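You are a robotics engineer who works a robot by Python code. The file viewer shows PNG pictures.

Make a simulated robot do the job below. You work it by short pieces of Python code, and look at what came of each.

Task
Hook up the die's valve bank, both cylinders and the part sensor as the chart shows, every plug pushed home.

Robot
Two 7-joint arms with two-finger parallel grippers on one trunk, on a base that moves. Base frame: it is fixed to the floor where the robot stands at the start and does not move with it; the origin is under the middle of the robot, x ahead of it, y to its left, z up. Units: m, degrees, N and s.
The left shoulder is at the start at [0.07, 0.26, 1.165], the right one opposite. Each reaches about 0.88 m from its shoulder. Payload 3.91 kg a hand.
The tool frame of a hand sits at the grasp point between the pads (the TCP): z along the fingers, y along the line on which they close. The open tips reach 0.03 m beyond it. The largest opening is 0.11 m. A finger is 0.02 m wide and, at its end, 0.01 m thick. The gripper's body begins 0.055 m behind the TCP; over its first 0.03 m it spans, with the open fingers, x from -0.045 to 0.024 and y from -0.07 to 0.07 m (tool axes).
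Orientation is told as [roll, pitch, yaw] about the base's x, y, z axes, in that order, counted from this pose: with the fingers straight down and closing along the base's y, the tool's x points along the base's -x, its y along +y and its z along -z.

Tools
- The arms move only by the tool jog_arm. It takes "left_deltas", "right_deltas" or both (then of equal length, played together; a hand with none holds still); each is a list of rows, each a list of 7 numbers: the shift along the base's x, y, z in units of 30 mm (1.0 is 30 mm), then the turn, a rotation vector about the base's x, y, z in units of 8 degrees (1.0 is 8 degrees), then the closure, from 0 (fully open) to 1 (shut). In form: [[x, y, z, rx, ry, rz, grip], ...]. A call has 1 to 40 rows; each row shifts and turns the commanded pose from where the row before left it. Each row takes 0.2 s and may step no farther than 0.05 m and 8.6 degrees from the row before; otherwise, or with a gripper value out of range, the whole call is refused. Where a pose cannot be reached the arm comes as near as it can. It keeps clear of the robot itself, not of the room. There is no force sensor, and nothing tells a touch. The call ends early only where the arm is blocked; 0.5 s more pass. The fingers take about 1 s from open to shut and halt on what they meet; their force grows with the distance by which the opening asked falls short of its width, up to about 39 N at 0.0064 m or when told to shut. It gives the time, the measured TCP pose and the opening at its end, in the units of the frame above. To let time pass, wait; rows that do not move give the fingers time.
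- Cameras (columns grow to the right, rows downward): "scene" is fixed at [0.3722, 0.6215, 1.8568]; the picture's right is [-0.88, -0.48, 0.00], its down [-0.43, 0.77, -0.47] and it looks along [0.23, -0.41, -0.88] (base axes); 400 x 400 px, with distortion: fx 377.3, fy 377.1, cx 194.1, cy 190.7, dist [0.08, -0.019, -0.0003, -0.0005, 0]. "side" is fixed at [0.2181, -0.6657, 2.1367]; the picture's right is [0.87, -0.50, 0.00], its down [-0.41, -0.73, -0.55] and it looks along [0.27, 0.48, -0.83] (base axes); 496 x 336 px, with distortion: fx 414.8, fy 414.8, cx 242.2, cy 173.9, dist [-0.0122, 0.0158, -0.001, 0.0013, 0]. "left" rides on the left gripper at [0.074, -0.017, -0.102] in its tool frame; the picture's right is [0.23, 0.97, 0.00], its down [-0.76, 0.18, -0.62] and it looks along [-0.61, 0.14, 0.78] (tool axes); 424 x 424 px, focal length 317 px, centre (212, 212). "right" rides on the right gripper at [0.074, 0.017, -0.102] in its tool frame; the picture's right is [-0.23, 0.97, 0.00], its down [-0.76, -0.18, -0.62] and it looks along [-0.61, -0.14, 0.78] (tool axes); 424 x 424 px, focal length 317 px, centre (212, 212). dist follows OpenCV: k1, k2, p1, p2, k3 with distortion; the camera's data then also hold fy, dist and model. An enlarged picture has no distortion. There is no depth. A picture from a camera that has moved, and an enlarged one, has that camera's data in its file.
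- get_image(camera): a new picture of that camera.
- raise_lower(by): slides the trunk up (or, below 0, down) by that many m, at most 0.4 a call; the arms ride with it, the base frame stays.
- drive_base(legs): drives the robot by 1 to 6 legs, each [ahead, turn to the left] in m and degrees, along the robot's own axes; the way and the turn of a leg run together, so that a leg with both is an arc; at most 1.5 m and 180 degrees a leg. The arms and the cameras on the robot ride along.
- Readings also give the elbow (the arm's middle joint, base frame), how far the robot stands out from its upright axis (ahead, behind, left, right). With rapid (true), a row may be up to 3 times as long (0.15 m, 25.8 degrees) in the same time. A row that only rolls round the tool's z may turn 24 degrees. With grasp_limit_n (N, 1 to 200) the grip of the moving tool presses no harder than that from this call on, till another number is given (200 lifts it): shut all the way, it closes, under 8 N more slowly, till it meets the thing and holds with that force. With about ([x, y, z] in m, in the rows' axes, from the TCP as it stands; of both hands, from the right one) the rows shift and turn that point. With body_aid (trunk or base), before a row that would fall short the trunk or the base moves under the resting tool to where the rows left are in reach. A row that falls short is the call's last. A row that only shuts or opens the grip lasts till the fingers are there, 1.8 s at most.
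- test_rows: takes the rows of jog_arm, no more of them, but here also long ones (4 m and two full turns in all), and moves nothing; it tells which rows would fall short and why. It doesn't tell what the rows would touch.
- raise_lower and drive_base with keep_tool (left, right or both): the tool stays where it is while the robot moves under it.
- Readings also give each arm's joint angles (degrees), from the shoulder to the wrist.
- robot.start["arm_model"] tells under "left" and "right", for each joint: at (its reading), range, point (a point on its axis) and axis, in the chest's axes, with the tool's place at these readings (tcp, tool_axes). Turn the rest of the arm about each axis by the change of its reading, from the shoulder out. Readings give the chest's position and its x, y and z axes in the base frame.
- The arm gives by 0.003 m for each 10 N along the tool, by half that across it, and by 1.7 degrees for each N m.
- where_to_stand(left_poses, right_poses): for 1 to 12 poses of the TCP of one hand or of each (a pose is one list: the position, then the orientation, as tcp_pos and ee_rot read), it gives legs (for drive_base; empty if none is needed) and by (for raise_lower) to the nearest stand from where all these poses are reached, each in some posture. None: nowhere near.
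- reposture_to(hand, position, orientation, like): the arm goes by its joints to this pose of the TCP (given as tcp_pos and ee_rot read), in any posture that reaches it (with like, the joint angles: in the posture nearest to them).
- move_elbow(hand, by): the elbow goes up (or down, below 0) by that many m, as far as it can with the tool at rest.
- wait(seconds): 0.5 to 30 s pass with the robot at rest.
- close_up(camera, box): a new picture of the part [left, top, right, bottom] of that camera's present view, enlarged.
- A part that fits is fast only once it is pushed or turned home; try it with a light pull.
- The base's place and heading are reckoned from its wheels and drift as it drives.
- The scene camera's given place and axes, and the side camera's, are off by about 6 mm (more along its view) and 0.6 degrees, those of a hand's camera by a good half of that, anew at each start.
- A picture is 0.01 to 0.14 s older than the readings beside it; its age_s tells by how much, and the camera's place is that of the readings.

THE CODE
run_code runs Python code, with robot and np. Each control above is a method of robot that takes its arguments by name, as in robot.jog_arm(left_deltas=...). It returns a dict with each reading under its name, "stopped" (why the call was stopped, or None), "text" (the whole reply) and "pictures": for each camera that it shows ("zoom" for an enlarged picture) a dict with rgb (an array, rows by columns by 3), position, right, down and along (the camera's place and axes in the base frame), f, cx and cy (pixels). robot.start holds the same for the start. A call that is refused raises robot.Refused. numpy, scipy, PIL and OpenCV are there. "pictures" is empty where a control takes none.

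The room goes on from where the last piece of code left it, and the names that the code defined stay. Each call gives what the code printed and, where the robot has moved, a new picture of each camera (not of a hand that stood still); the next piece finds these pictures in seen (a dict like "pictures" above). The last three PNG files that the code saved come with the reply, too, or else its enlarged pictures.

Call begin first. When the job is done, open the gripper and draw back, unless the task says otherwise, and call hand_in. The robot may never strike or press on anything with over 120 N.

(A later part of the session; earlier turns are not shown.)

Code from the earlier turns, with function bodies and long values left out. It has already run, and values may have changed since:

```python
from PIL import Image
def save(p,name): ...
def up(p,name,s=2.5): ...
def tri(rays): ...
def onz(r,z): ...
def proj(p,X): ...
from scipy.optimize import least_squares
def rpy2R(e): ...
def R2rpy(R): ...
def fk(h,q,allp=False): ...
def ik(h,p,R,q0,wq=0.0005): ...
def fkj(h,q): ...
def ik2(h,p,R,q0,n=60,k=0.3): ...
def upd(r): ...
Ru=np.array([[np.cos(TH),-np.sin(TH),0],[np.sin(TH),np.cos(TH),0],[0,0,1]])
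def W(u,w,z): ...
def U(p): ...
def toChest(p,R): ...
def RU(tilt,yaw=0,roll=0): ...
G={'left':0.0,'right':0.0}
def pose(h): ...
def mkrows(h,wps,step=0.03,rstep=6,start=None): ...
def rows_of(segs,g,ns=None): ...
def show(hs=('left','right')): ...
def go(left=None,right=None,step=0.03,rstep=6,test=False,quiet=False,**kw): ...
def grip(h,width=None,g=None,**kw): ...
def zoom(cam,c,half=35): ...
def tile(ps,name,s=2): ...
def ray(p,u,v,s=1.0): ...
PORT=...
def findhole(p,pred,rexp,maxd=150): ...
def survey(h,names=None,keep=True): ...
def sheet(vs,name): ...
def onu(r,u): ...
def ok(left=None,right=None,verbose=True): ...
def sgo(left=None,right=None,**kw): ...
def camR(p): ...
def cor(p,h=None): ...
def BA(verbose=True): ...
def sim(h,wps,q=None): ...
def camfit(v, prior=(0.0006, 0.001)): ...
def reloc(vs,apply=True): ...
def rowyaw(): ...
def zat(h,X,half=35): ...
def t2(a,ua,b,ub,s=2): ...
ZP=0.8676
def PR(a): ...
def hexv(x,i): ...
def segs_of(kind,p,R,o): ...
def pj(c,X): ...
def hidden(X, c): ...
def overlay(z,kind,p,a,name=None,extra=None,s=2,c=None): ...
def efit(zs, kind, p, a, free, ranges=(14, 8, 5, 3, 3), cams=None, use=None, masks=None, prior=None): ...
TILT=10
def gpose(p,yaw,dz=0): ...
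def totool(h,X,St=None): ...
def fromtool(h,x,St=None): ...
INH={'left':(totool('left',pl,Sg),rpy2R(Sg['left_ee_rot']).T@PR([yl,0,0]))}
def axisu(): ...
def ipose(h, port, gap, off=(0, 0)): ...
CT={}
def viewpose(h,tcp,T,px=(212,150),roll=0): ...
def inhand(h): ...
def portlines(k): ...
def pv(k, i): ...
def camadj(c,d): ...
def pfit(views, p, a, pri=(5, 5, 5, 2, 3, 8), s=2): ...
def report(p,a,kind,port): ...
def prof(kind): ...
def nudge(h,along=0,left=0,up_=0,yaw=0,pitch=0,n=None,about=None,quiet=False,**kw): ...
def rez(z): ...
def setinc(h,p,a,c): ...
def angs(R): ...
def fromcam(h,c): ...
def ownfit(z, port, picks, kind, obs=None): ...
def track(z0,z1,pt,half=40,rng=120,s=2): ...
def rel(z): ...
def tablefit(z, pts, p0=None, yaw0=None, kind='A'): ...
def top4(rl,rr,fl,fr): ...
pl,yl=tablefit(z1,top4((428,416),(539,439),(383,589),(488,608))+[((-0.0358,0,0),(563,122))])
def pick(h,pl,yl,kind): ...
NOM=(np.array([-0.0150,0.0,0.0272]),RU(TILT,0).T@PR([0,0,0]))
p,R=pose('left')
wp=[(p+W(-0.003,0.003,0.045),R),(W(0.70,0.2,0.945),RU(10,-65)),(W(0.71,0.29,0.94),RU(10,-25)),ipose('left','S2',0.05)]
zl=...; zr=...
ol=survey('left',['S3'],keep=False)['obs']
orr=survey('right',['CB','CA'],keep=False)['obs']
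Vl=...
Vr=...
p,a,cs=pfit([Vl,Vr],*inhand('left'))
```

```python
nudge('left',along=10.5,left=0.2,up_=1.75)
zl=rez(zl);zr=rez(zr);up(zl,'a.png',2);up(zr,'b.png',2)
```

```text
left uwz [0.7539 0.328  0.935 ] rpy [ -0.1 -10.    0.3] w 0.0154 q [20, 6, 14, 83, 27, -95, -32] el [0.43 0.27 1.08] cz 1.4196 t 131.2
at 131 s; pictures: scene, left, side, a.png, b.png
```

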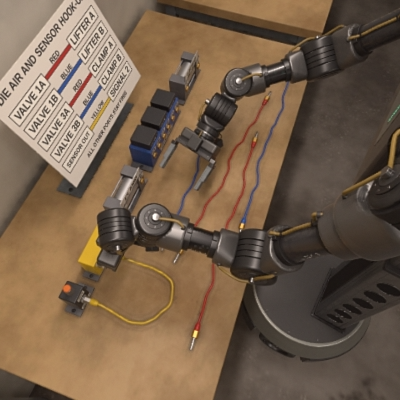

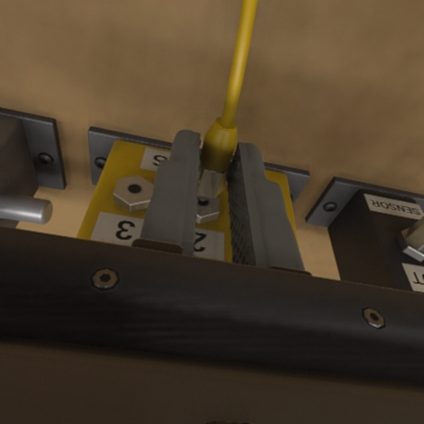

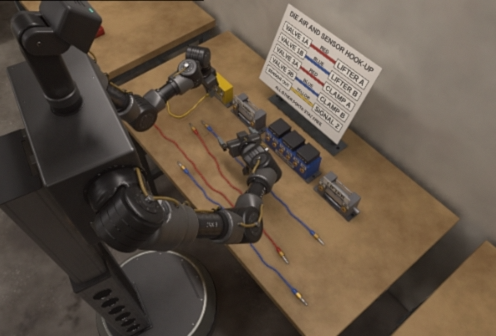

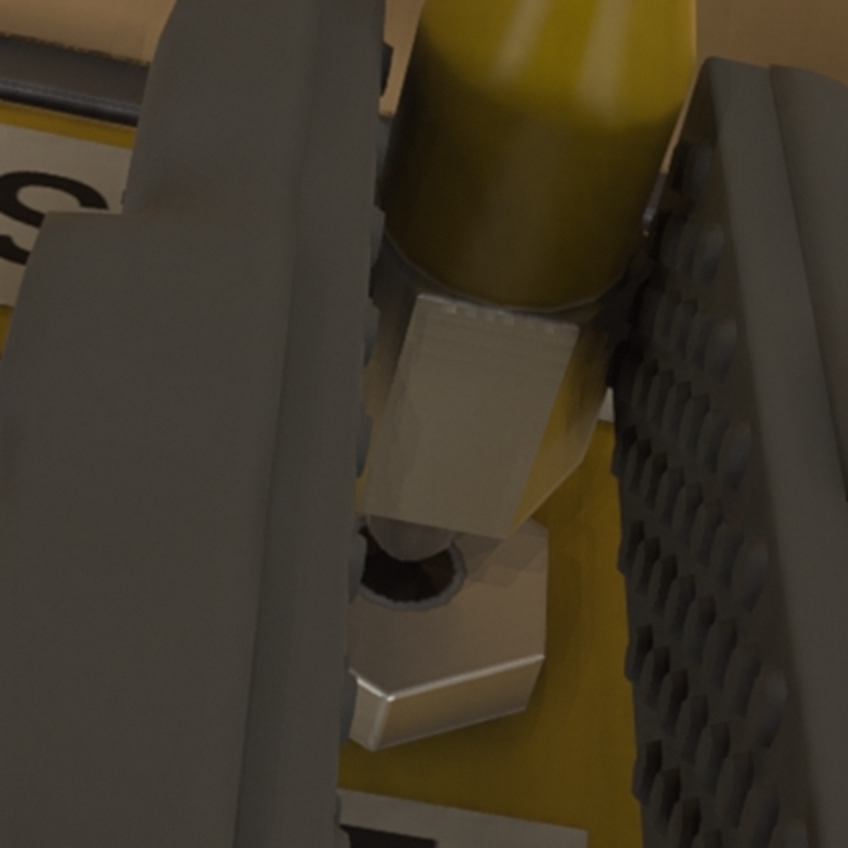

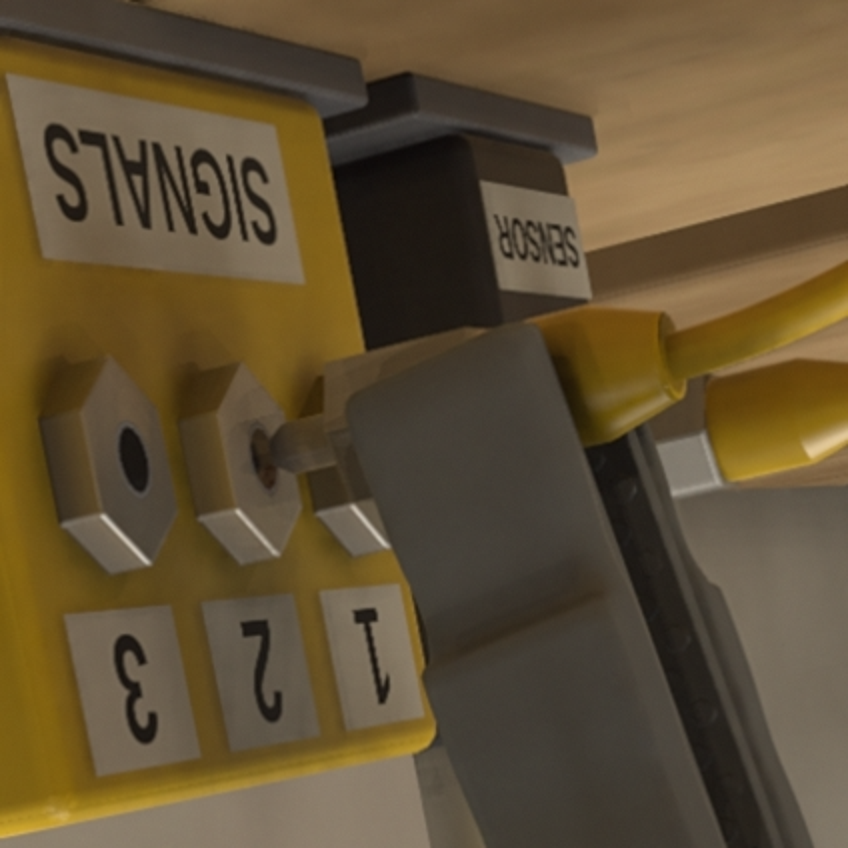

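```python
Vl={'z':zl,'plug':Vl['plug'],'port':[(pv('S2',2),(549,527)),(pv('S2',1),(543,656)),(pv('S2',0),(388,698)),(pv('S2','c'),(403,562))]}
Vr={'z':zr,'obs':orr,'plug':[((0.009,0,0),(271,452)),((-0.0358,0,0),(673,356)),(hexv(0,4),(325,362))],'port':[(pv('S2','c'),(264,458)),(pv('S2',3),(240,362)),(pv('S2',0),(279,556)),(pv('S2',5),(236,509)),(pv('S3','c'),(134,458))]}
Vr['obs']=survey('right',['CB','CA'],keep=False)['obs']
p,a,cs=pfit([Vl,Vr],*fromcam('left',cor(zl)));report(p,a,'Y','S2');setinc('left',p,a,cs[0])
class Gauge:
    def __init__(s,z,c,p,a,port,lab,boot):
        s.z0=z;s.z=z;s.c=c;s.lab=np.array(lab,float);s.boot=np.array(boot,float);s.dl=np.zeros(2);s.db=np.zeros(2);s.cmd=0
        s.B=p+PR(a)@np.array([-0.0358,0,0]);s.gap0=-(p-PORT[port])@axisu()*1000;s.b=axisu()
    def read(s):
        z=rez(s.z0);s.z=z
        dl,q1=track(s.z0,z,s.lab,40,45);db,q2=track(s.z0,z,s.boot,32,420);d=db-dl
        f=lambda x:(pj(s.c,s.B+x[0]/1000*s.b+np.array([0,0,x[1]/1000]))[0]-pj(s.c,s.B)[0])*2-d
        x=least_squares(f,[0,0]).x;s.gap=s.gap0-x[0];s.lag=s.cmd-x[0]
        print('cmd %.1f gap %.2f lag %.1f dz %.2f flex %.1f q %.2f %.2f'%(s.cmd,s.gap,s.lag,x[1],dl[0],q1,q2));return s.gap
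    def step(s,h,d,**kw):
        nudge(h,along=d,n=max(2,int(np.ceil(abs(d)/2.5))),quiet=True,**kw);s.cmd+=d;return s.read()
def errs(p,a,kind,port):
    b=axisu();s=np.cross([0,0,1],b);d=(p+PR(a)[:,0]*prof(kind)[1][-1][0]-PORT[port])*1000;return d@b,d@s,d[2]
e=errs(p,a,'Y','S2')
if abs(e[1])<1.2 and abs(e[2])<1.2:
    g=Gauge(zr,cs[1],p,a,'S2',(150,175),(648,360))
    g.step('left',1,left=-e[1],up_=-e[2]);g.step('left',5);g.step('left',5,pitch=0.3);g.step('left',3)
    tile([rez(zl),g.z],'a.png')
```

```text
plug [774.92 329.15 908.81   0.25   0.07   0.36] sd [0.18 0.25 0.18 0.51 0.39 1.45]
cam [-0.27 -0.12 -1.6  -0.01  0.02 -0.01  0.16  1.51 -0.01  0.03  0.01 -0.05]
res [-0.   0.8  0.9  0.1  0.3 -0.5 -1.4 -0.1  0.7 -0.2 -0.6  1.1  1.1 -0.3 -1.1 -1.1 -1.1  0.1  0.5 -0.8  0.  -0.   0.6 -0.1 -0.6  0.7  1.5 -0.1 -1.4  0.  -0.3
  1.2  0.3 -0.1  0.  -0.5]
face along -10.56 left 0.14 up -0.36
tip along -1.56 left 0.12 up -0.35
yaw err -0.12 pitch 0.07 roll 0.4
cmd 1.0 gap 10.01 lag 0.5 dz 1.08 flex -1.0 q 0.99 0.98
cmd 6.0 gap 6.75 lag 2.2 dz 0.54 flex -6.7 q 0.99 0.97
cmd 11.0 gap 4.45 lag 4.9 dz 0.65 flex -14.2 q 0.99 0.98
cmd 14.0 gap 0.51 lag 3.9 dz 0.58 flex -8.2 q 0.98 0.96
at 134 s; pictures: scene, left, side, a.png
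```

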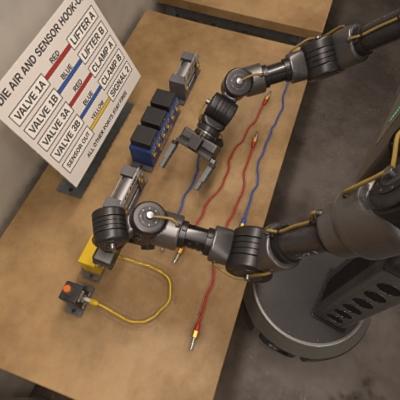

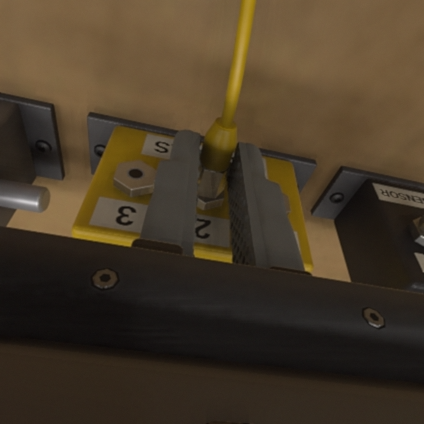

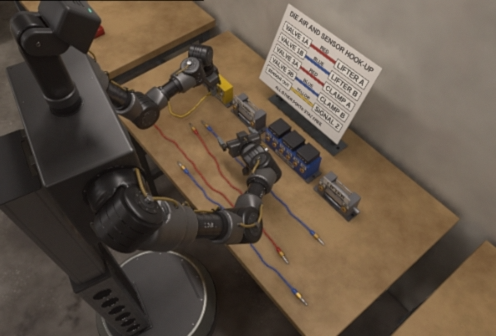

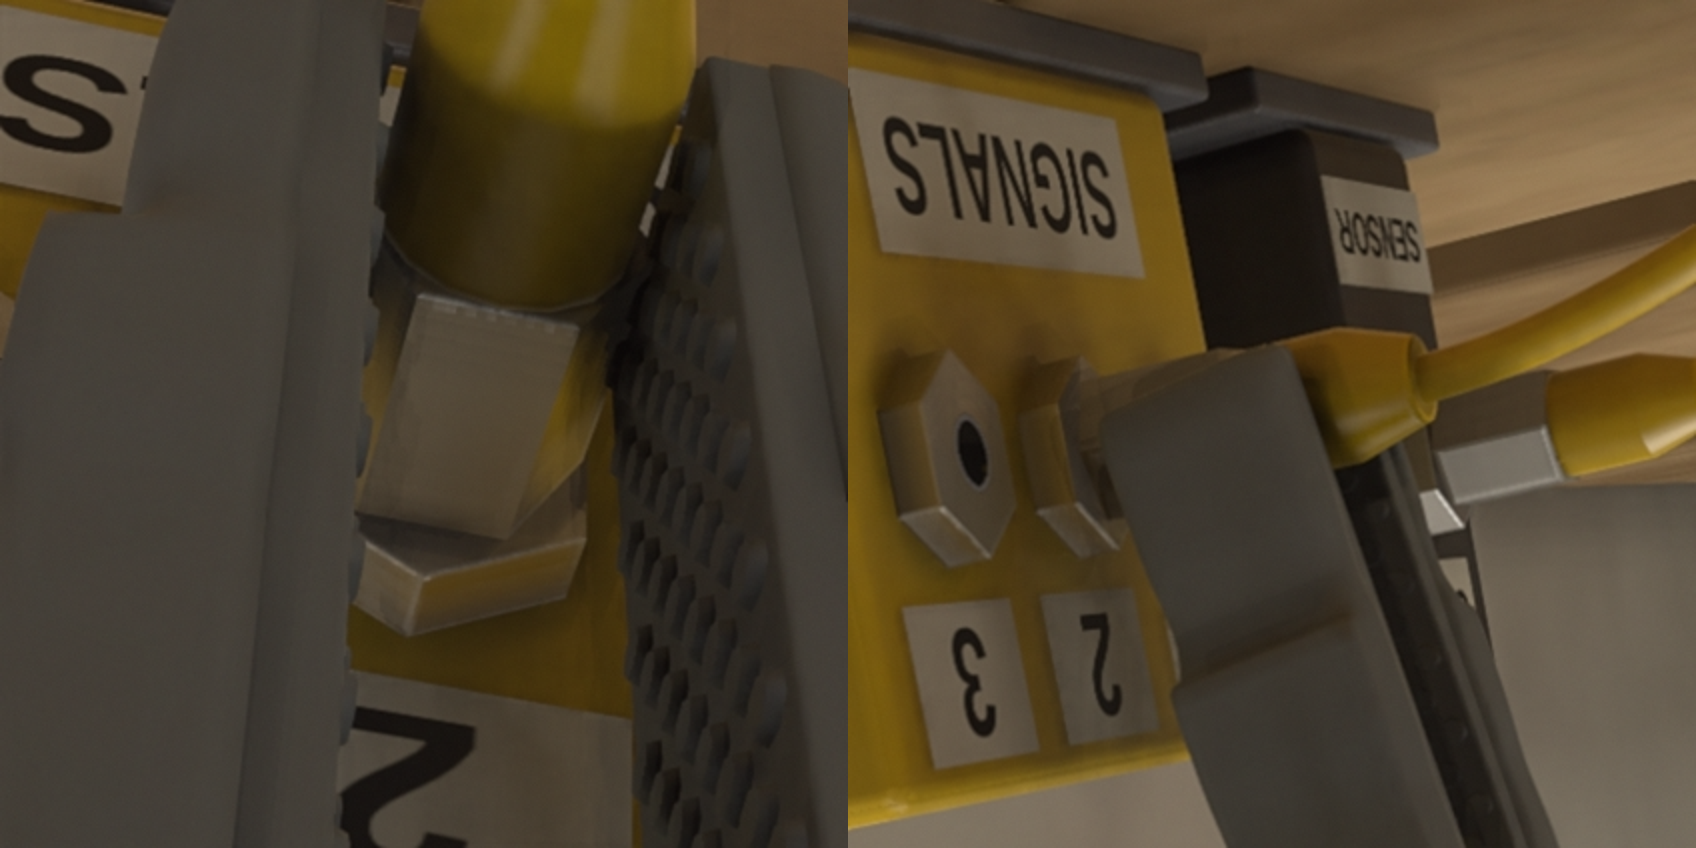

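```python
g.step('left',2.5);g.step('left',2)
g.step('left',-g.lag,pitch=-0.3);g.step('left',-2.5)
if g.gap<1.0:
    g.step('left',5);g.step('left',-g.lag)
    grip('left',0.028)
    p,R=pose('left');go([(p+W(-0.008,0,0.02),R),(p+W(-0.03,0,0.04),R)],step=0.012);g.read()
    tile([zat('left',PORT['S2']-0.01*axisu(),45),g.z],'b.png')
```

```text
cmd 16.5 gap -0.52 lag 5.4 dz 0.82 flex -11.8 q 0.99 0.96
cmd 18.5 gap -0.54 lag 7.4 dz 0.82 flex -18.9 q 0.99 0.97
cmd 11.1 gap -0.44 lag 0.1 dz 0.49 flex 4.0 q 1.00 0.97
cmd 8.6 gap -0.30 lag -2.3 dz 0.07 flex 9.9 q 0.99 0.96
cmd 13.6 gap -0.44 lag 2.6 dz 0.62 flex -9.8 q 0.99 0.97
cmd 11.0 gap -0.46 lag -0.0 dz 0.51 flex -1.9 q 1.00 0.97
left width 0.0284
left uwz [0.7469 0.328  0.9636] rpy [ 0.2 -9.9  0.4] w 0.0284 q [19, 9, 11, 89, 28, -101, -29] el [0.42 0.28 1.08] cz 1.4202 t 140.2
cmd 11.0 gap -0.41 lag 0.0 dz 0.53 flex -5.8 q 0.99 0.83
at 140 s; pictures: scene, left, side, b.png
```

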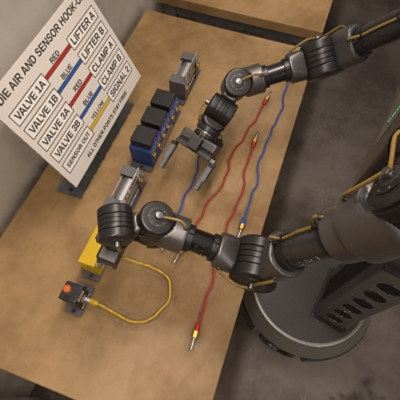

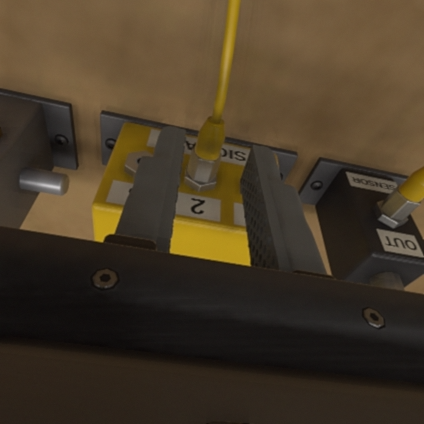

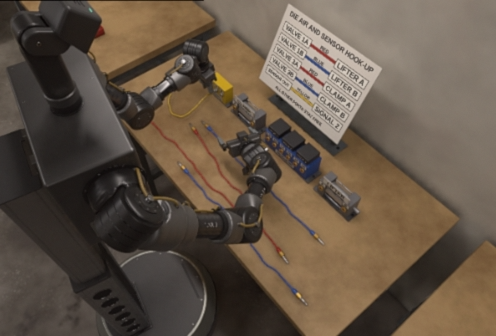

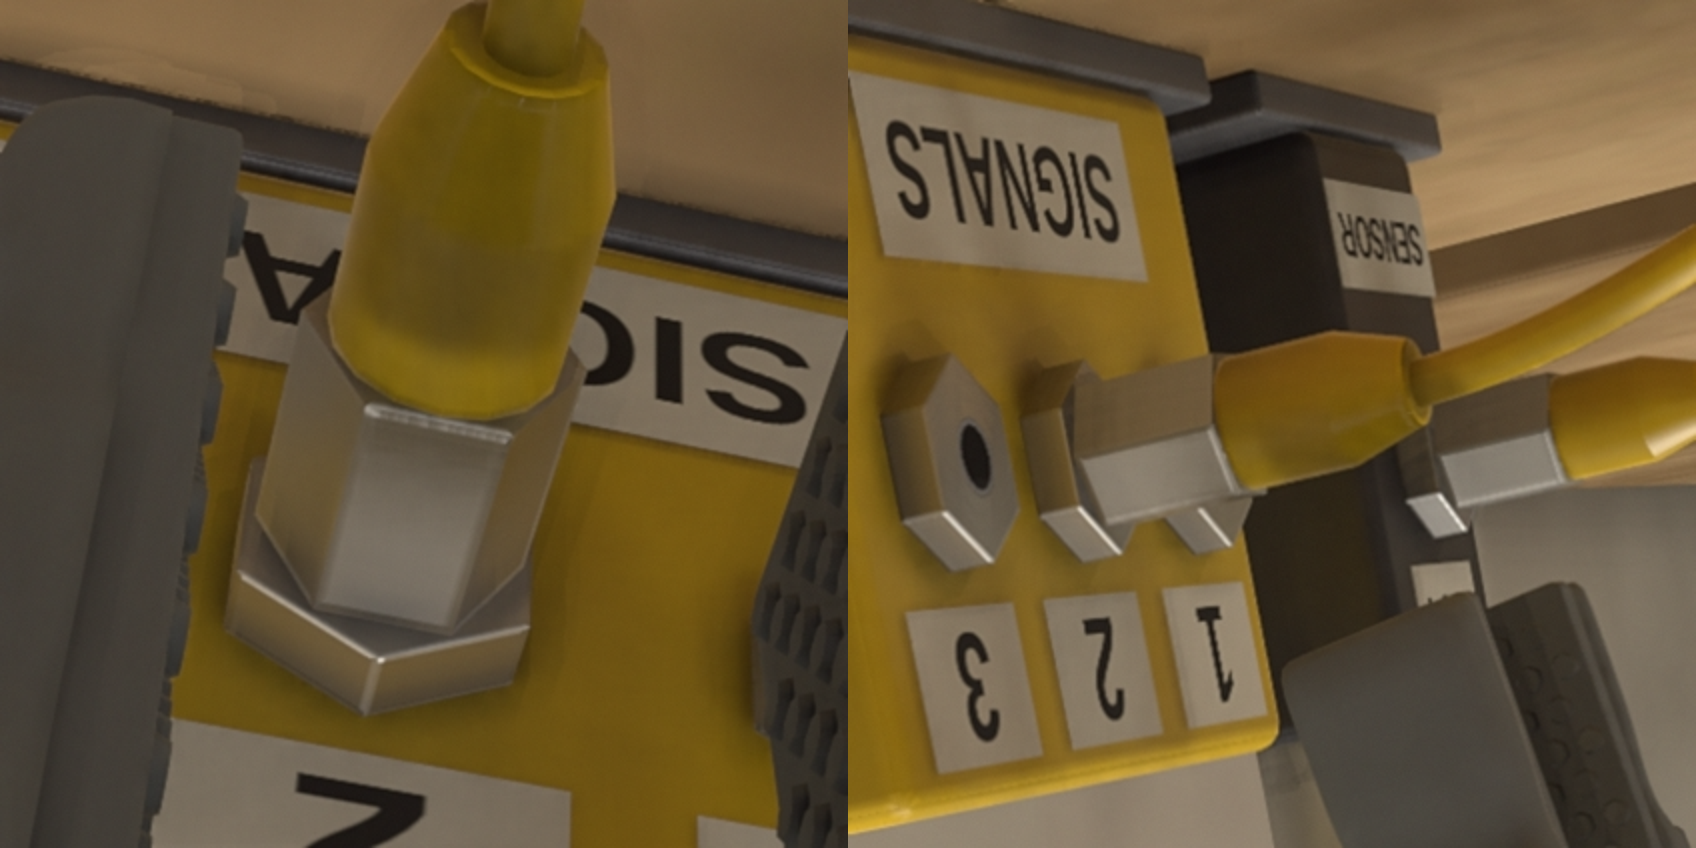

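```python
vp=viewpose('right',W(0.68,-0.17,0.965),PORT['CB'],(212,130))
print(sgo(None,[vp]))
G['left']=1-0.032/0.11
wp=[(W(0.72,0.32,0.975),RU(20,10)),(W(0.68,0.26,0.96),RU(15,55)),(W(0.667,0.215,0.935),RU(10,87))]
if sgo(wp):
    z1=zat('left',W(0.667,0.235,ZP),75);up(z1,'a.png',2)
```

```text
right uwz [ 0.6811 -0.1718  0.9631] rpy [  0.5 -61.1  72.6] w 0.1101 q [39, 24, -50, 66, -54, 11, 20] el [ 0.39 -0.44  1.16] cz 1.4204 t 142.2
True
left uwz [0.6683 0.216  0.9337] rpy [-0.3 -9.7 87. ] w 0.0323 q [20, 21, -38, 93, 58, -114, 73] el [0.43 0.33 1.09] cz 1.4199 t 146.0
at 146 s; pictures: scene, right, left, side, a.png
```

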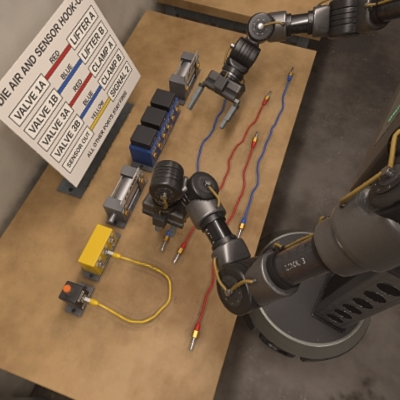

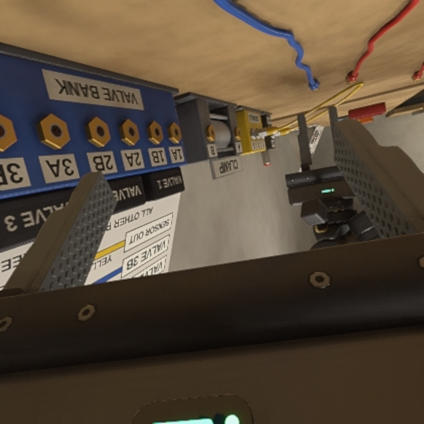

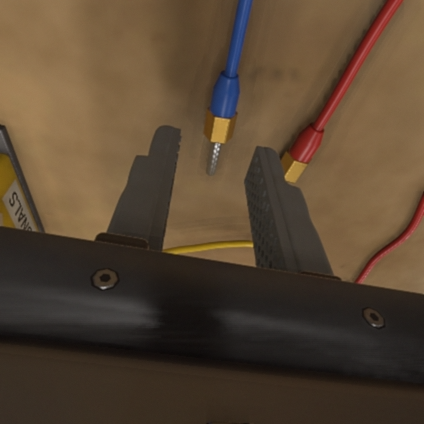

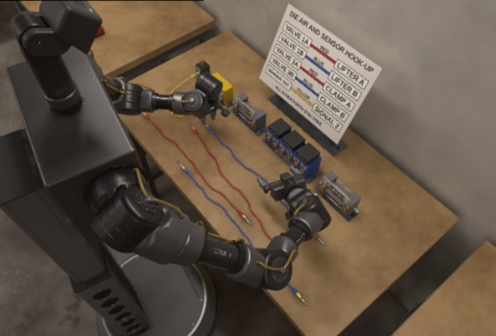

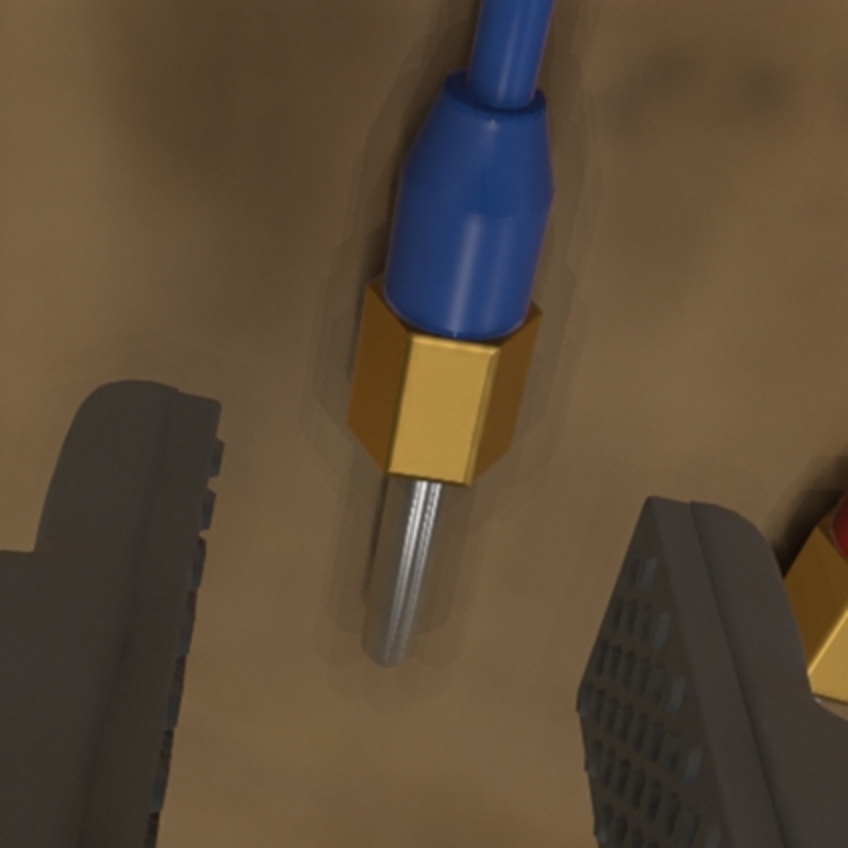

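```python
pl,yl=tablefit(z1,top4((410,333),(500,346),(388,473),(471,485))+[((-0.0358,0,0),(497,93)),((0.0285,0,0),(389,648))])
z1=pick('left',pl,yl,'A')
```

```text
plug [666.1 236.6  91.3] res [ 1.6 -1.6  0.2 -0.8 -1.4  2.  -1.6  2.4  0.3 -2.3  0.8  1.9]
left uwz [0.6672 0.2191 0.8937] rpy [-0.2 -9.8 91. ] w 0.0323 q [17, 16, -33, 85, 60, -107, 70] el [0.41 0.31 1.08] cz 1.4199 t 147.7
at 148 s; pictures: scene, left, side, a.png
```

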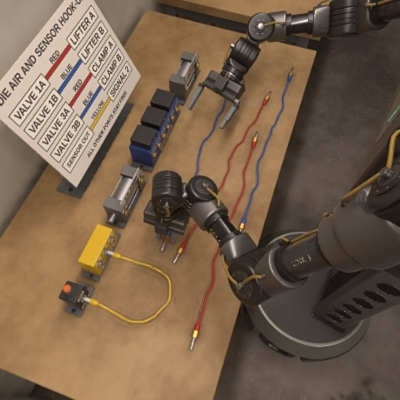

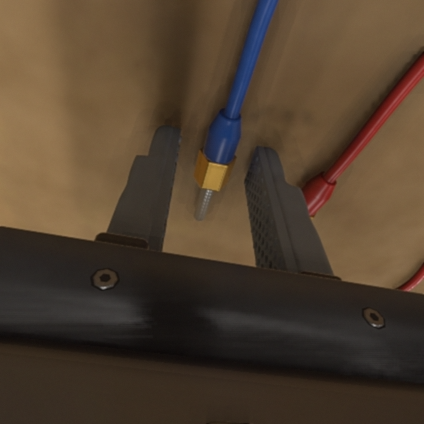

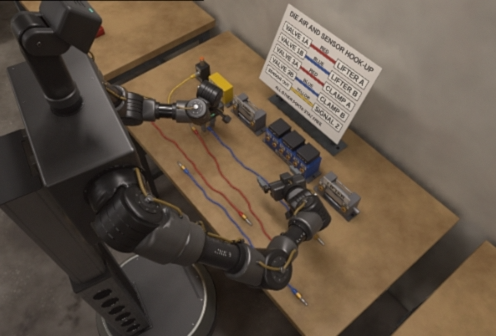

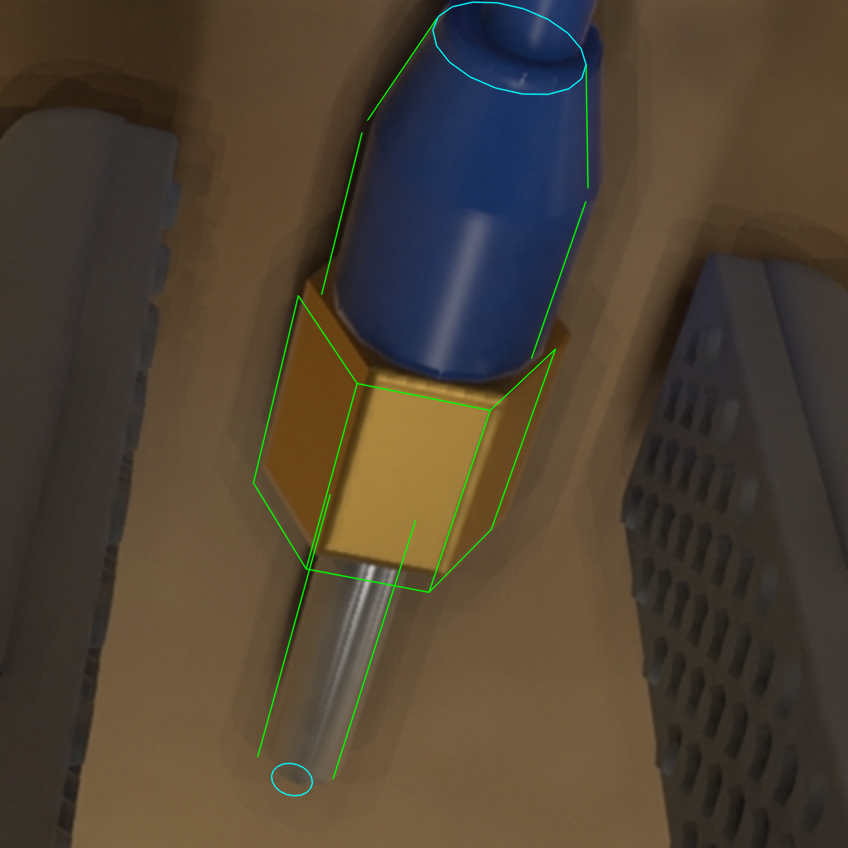

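```python
def shift(h,fwd=0,left=0,up_=0):
    R=pose(h)[1];f=-R[:,0].copy();f[2]=0;f/=np.linalg.norm(f);s=np.cross([0,0,1],f);d=(fwd*f+left*s+np.array([0,0,up_]))/1000
    upd(robot.jog_arm(**{h+'_deltas':[list(map(float,np.r_[d/0.03,0,0,0,G[h]]))]}));show([h])
shift('left',fwd=-2.5,up_=-0.8)
grip('left',g=1.0);INH['left']=NOM;up(rez(z1),'c.png',2)
p,R=pose('left')
wp=[(p+W(0,-0.003,0.04),R),(W(0.68,0.16,0.935),RU(10,50)),(W(0.69,0.11,0.935),RU(10,15)),ipose('left','CB',0.06)]
if ok(wp+[ipose('left','CB',-0.01)]):
    go(wp,step=0.02);go([ipose('left','CB',0.040)],step=0.012)
    zl=zoom('left',(205,200),55);zr=zat('right',PORT['CB']-0.034*axisu(),50);up(zl,'a.png',2);up(zr,'b.png',2)
```

```text
left uwz [0.6682 0.2165 0.893 ] rpy [-0.2 -9.8 91. ] w 0.0323 q [18, 15, -33, 85, 60, -106, 70] el [0.41 0.3  1.08] cz 1.4199 t 148.2
left width 0.0154
left uwz [0.7065 0.0987 0.9324] rpy [ -0.  -10.    0.4] w 0.0154 q [17, 2, -22, 90, 26, -98, 5] el [0.4  0.22 1.06] cz 1.4199 t 153.3
left uwz [0.7264 0.1002 0.9349] rpy [ -0.1 -10.    0.5] w 0.0154 q [20, 1, -19, 86, 25, -96, 4] el [0.42 0.21 1.07] cz 1.4199 t 154.4
at 154 s; pictures: scene, left, side, c.png, a.png, b.png
```

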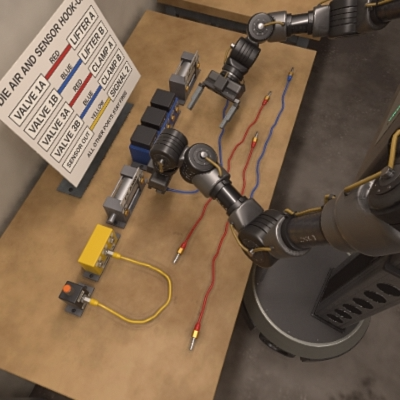

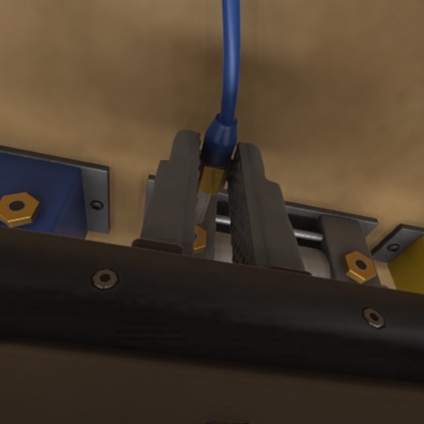

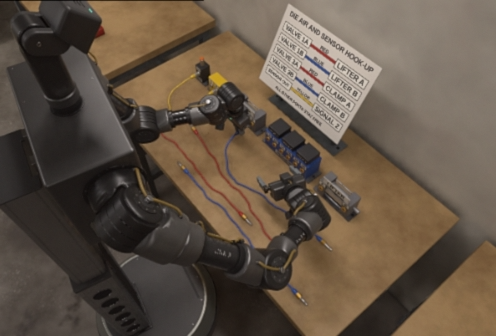

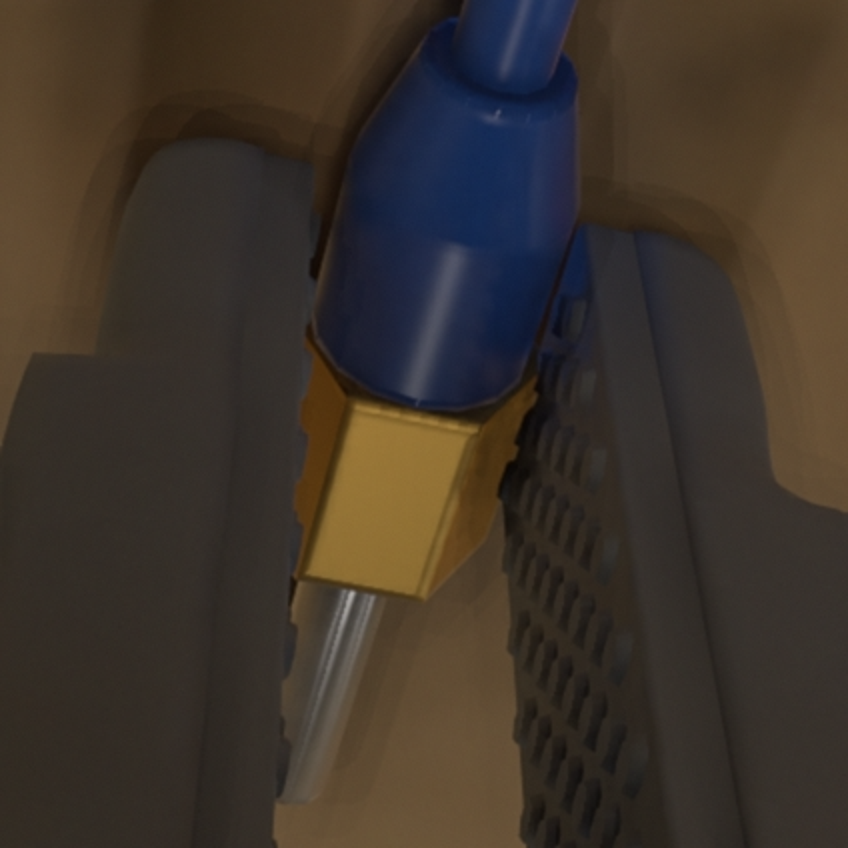

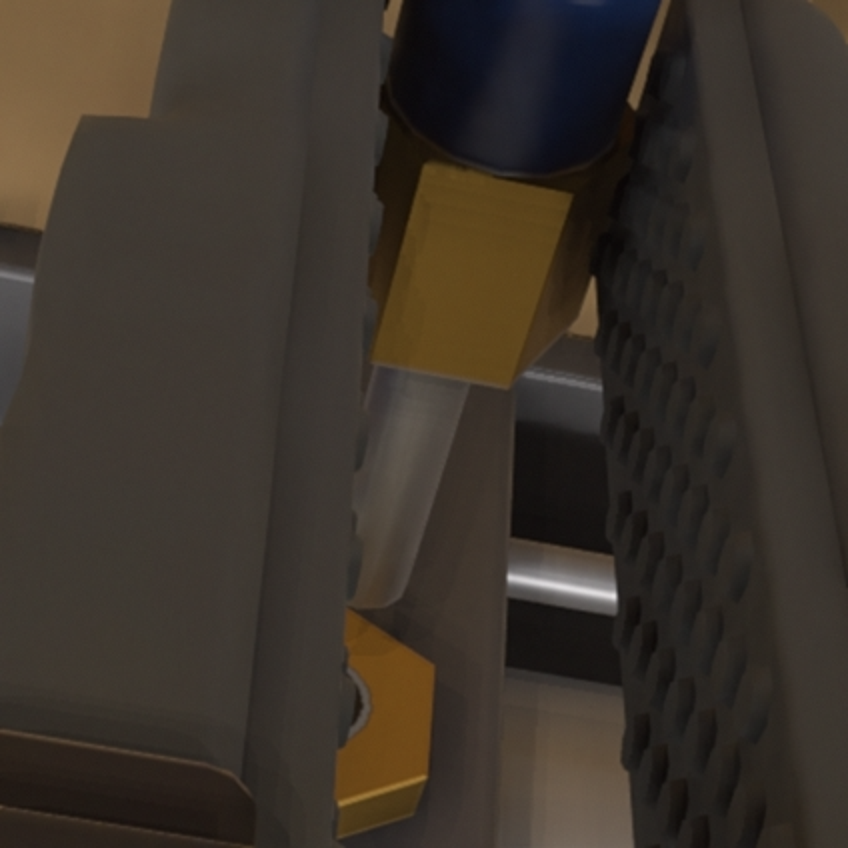

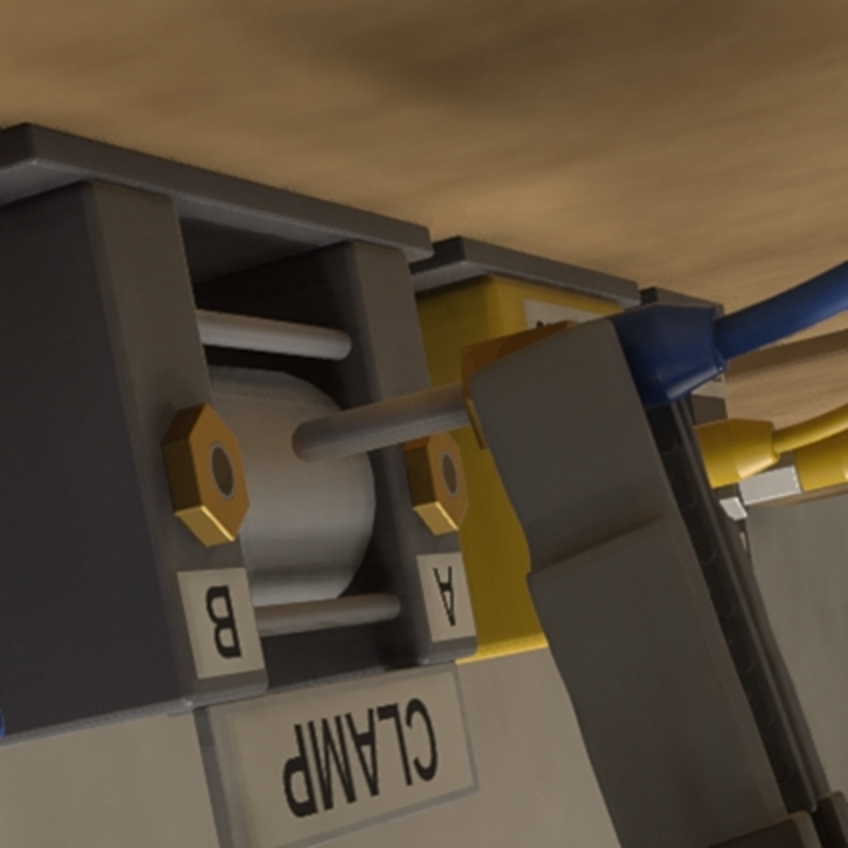

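```python
def pfit(views,p,a,pri=(5,5,5,2,3,8),s=2):
    x0=np.r_[U(p)*1000,a];cs=[cor(v['z']) for v in views]
    def f(y,parts=False):
        p=Ru@y[:3]/1000;R=PR(y[3:6]);r=[];pr=[]
        for v,c,d in zip(views,cs,y[6:].reshape(-1,6)):
            c=camadj(c,np.r_[d[:3]/1000,np.radians(d[3:])])
            for X,q in v.get('port',[]): r+=list((pj(c,X)[0]*s-q)/2)
            for X,q in v.get('plug',[]): r+=list((pj(c,p+R@np.array(X))[0]*s-q)/2.5)
            for q in v.get('edge',[]):
                o,dd=ray(c,*q,s);n=np.cross(dd,R[:,0]);n/=np.linalg.norm(n);r.append((abs((o-p)@n)-0.003)/np.linalg.norm(o-p)*c['f']*s/2)
            for k,m in v.get('obs',{}).items():
                e=camR(c).T@(PORT[k]-c['position']);r+=list((e[:2]/e[2]-m)*1921/1.5)
            pr+=list(d[:3]/0.8)+list(d[3:]/0.08)
        if parts:return np.array(r)
        return np.r_[r,pr,(y[:6]-x0)/np.array(pri)]
    o=least_squares(f,np.r_[x0,np.zeros(6*len(views))],loss='soft_l1',f_scale=2);y=o.x;sd=np.sqrt(np.diag(np.linalg.inv(o.jac.T@o.jac)))
    print('plug',np.round(y[:6],2),'sd',np.round(sd[:6],2));print('cam',np.round(y[6:],2));print('res',np.round(f(y,True),1))
    return Ru@y[:3]/1000,y[3:6],[camadj(c,np.r_[d[:3]/1000,np.radians(d[3:])]) for c,d in zip(cs,y[6:].reshape(-1,6))]
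def both(zs,kind,p,a,port,cs,name='c.png'):
    Image.fromarray(np.hstack([overlay(z,kind,p,a,extra=portlines(port),c=c) for z,c in zip(zs,cs)])).save(name)
ol=survey('left',['1A','CA'],keep=False)['obs'];orr=survey('right',['3A','2B','2A','1B','1A'],keep=False)['obs'];print(list(ol),list(orr))
Vl={'z':zl,'obs':ol,'plug':top4((425,163),(573,194),(371,361),(510,388)),'edge':[(467,392),(408,580)],'port':[(pv('CB',2),(435,665)),(pv('CB',1),(428,776))]}
Vr={'z':zr,'obs':orr,'plug':[((0.0295,0,0),(297,443)),((-0.0358,0,0),(718,337)),(hexv(0,4),(463,346))],'port':[(pv('CB','c'),(222,470)),(pv('CB',3),(205,403)),(pv('CB',0),(234,540)),(pv('CB',5),(203,506)),(pv('CA','c'),(449,471))]}
p,a,cs=pfit([Vl,Vr],*inhand('left'));report(p,a,'A','CB');setinc('left',p,a,cs[0]);both((zl,zr),'A',p,a,'CB',cs)
```

```text
['1A', 'CA'] ['3A', '2B', '2A', '1B', '1A']
plug [745.4  101.   907.77   0.92  -0.16   1.07] sd [0.21 0.15 0.21 0.28 0.39 1.02]
cam [-0.28  0.94 -0.02  0.04 -0.01  0.01  1.01  0.17  0.62 -0.04 -0.   -0.08]
res [-0.   0.2 -0.1  0.7  0.9 -0.1 -0.8 -0.5  1.1  0.1 -1.5 -0.2 -0.2 -0.1  0.1 -0.2 -0.  -0.  -0.2  0.1  0.9 -1.  -0.1 -0.3  0.2 -0.3 -0.5  1.  -0.6  0.1  0.3
  0.8 -0.6  0.4 -0.1  0.9  0.1  0.3  0.3 -0.1  0.5 -0.4 -1.2 -1.5]
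face along -41.64 left 0.93 up -1.25
tip along -12.14 left 1.21 up -1.33
yaw err 0.54 pitch -0.16 roll 1.1
at 154 s; pictures: c.png
```

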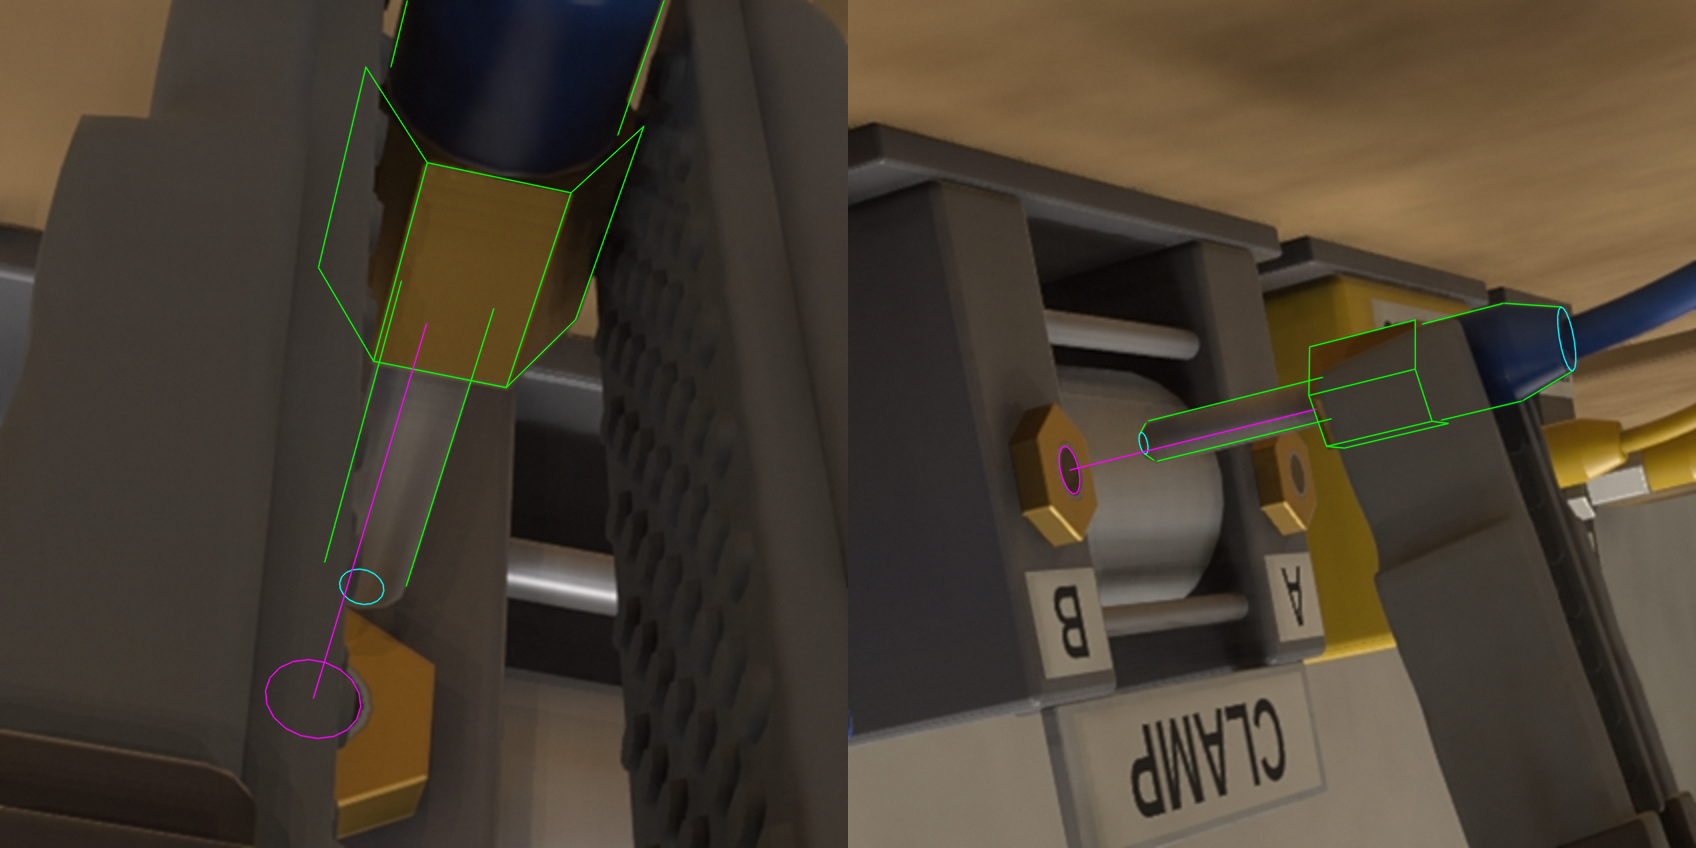

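```python
def correct(h,p,a,kind,port,to=-2.0):
    e=errs(p,a,kind,port);L=prof(kind)[1][-1][0]*1000+19
    dy=-(a[0]-rowyaw());dp=-a[1]
    dy=dy if abs(dy)>0.25 else 0;dp=dp if abs(dp)>0.4 else 0
    # turn about the TCP: tip is L ahead and 25 mm below
    nudge(h,along=to-e[0]-25*np.radians(dp),left=-e[1]-L*np.radians(dy),up_=-e[2]-L*np.radians(dp),yaw=dy,pitch=dp)
correct('left',p,a,'A','CB')
zr0=zr;zl=rez(zl);zr=rez(zr);up(zl,'a.png',2);up(zr,'b.png',2)
ol=survey('left',['1A','CA'],keep=False)['obs'];orr=survey('right',['3A','2B','2A','1B','1A'],keep=False)['obs'];print(list(ol),list(orr))
```

```text
left uwz [0.7384 0.1002 0.9361] rpy [-0.  -9.9  0.1] w 0.0154 q [21, 0, -18, 84, 25, -96, 3] el [0.42 0.21 1.08] cz 1.4199 t 155.3
['1A', 'CA'] ['3A', '2B', '2A', '1B', '1A']
at 155 s; pictures: scene, left, side, a.png, b.png
```

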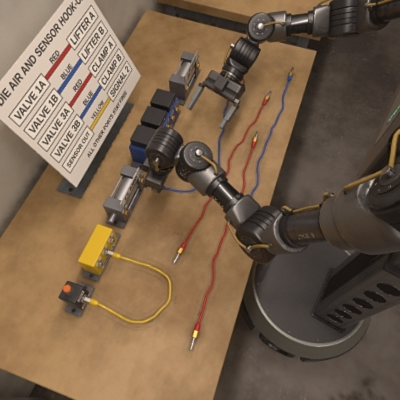

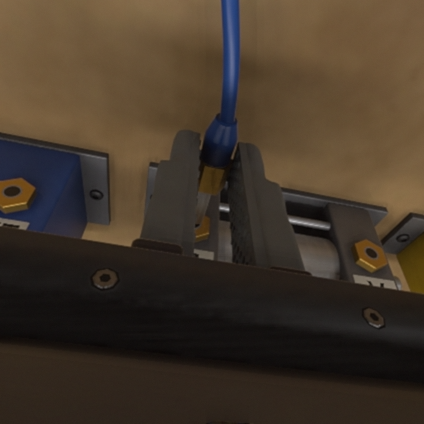

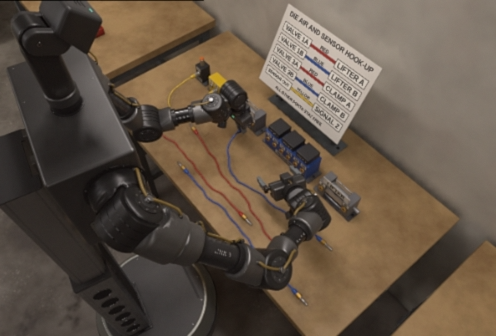

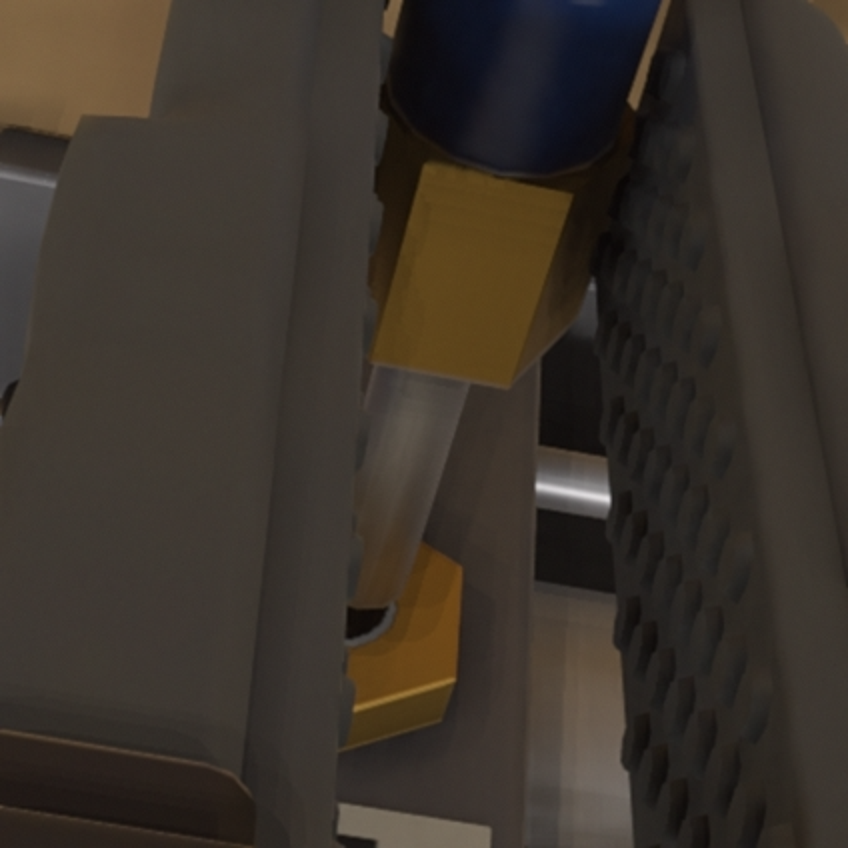

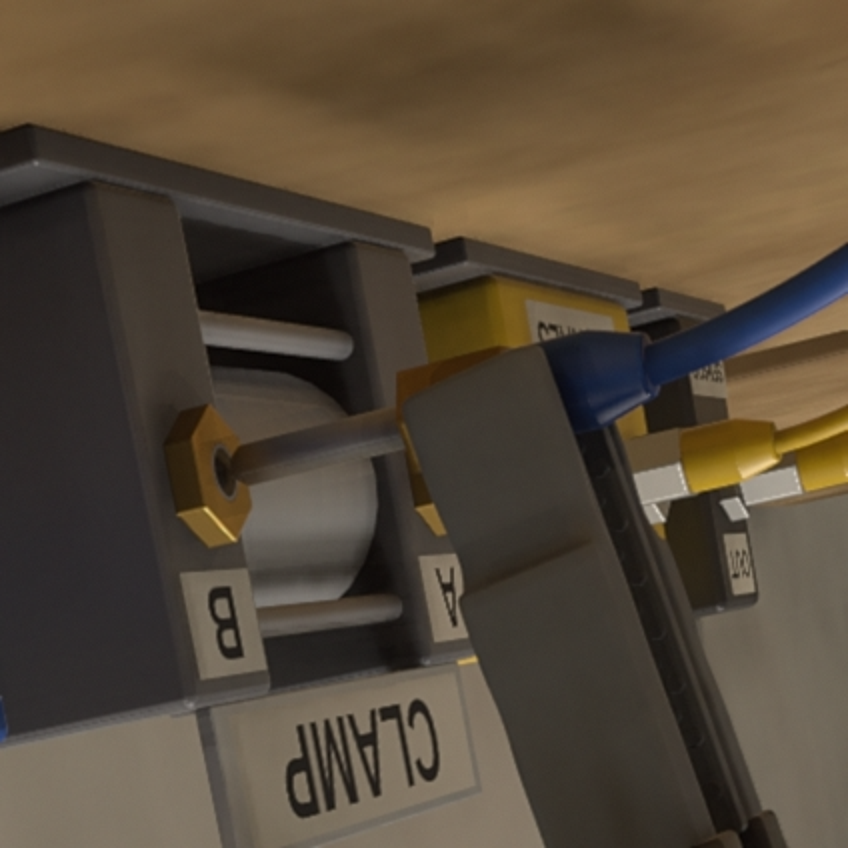

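```python
Vl={'z':zl,'obs':ol,'plug':Vl['plug'],'edge':Vl['edge'],'port':[(pv('CB',2),(462,567)),(pv('CB',1),(456,680))]}
Vr={'z':zr,'obs':orr,'plug':[((0.0295,0,0),(233,467)),((-0.0358,0,0),(648,364)),(hexv(0,4),(397,372))],'port':[(pv('CB','c'),(225,471)),(pv('CB',3),(208,404)),(pv('CB',0),(237,541)),(pv('CB',5),(206,507))]}
p,a,cs=pfit([Vl,Vr],*fromcam('left',cor(zl)));report(p,a,'A','CB');setinc('left',p,a,cs[0])
def slide(h,g,e,maxlag=9):
    g.step(h,1,left=-e[1],up_=-e[2])
    last=g.gap;still=0
    for i in range(16):
        d=5 if g.gap>6 and g.lag<6 else 2.5
        g.step(h,d)
        still=still+1 if last-g.gap<0.2 else 0;last=g.gap
        if g.lag>maxlag or (still>=2 and g.gap<1.5):break
e=errs(p,a,'A','CB')
if abs(e[1])<1.5 and abs(e[2])<1.2:
    g=Gauge(zr,cs[1],p,a,'CB',(360,760),(600,380));slide('left',g,e)
    tile([rez(zl),g.z],'a.png')
```

```text
plug [756.48 101.8  908.54   0.35  -0.13   1.02] sd [0.21 0.15 0.21 0.28 0.38 1.02]
cam [-1.8   0.67  0.18  0.06  0.02  0.03  1.13  0.16  0.68 -0.06 -0.02 -0.06]
res [-0.1  0.  -0.3 -0.1  1.  -0.1 -0.8 -0.4  1.   0.3 -1.5  0.  -0.2  0.   0.1 -0.1  0.5  0.3 -0.5  0.4  0.7 -0.7 -0.4 -0.  -0.  -0.   0.3 -0.2 -0.   0.5 -0.5
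  0.2 -0.1  0.7  0.1  0.3  0.4 -0.   0.5 -0.4 -1.1 -1. ]
face along -30.56 left 1.66 up -0.48
tip along -1.06 left 1.65 up -0.55
yaw err -0.02 pitch -0.13 roll 1.0
at 155 s; pictures: none, as the robot has not moved
```

```python
nudge('left',along=-0.5,left=-1.65,up_=0.5)
def retrack(V,z,names,keys=('port','plug')):
    pass
zl=rez(zl);zr=rez(zr);up(zl,'a.png',2);up(zr,'b.png',2)
ol=survey('left',['1A','CA'],keep=False)['obs'];orr=survey('right',['3A','2B','2A','1B','1A'],keep=False)['obs']
cc=ownfit(zl,'CB',[],'A',ol)
```

```text
left uwz [0.7379 0.0987 0.9371] rpy [-0.  -9.9  0.1] w 0.0154 q [21, 0, -18, 84, 25, -96, 3] el [0.43 0.21 1.08] cz 1.4199 t 155.8
cam [-0.92 -0.33 -0.13  0.    0.02 -0.01]
face along -30.73 left -0.63 up 0.32
tip along -1.23 left -0.66 up 0.31
yaw err -0.06 pitch -0.02 roll 1.0
at 156 s; pictures: scene, side, a.png, b.png
```

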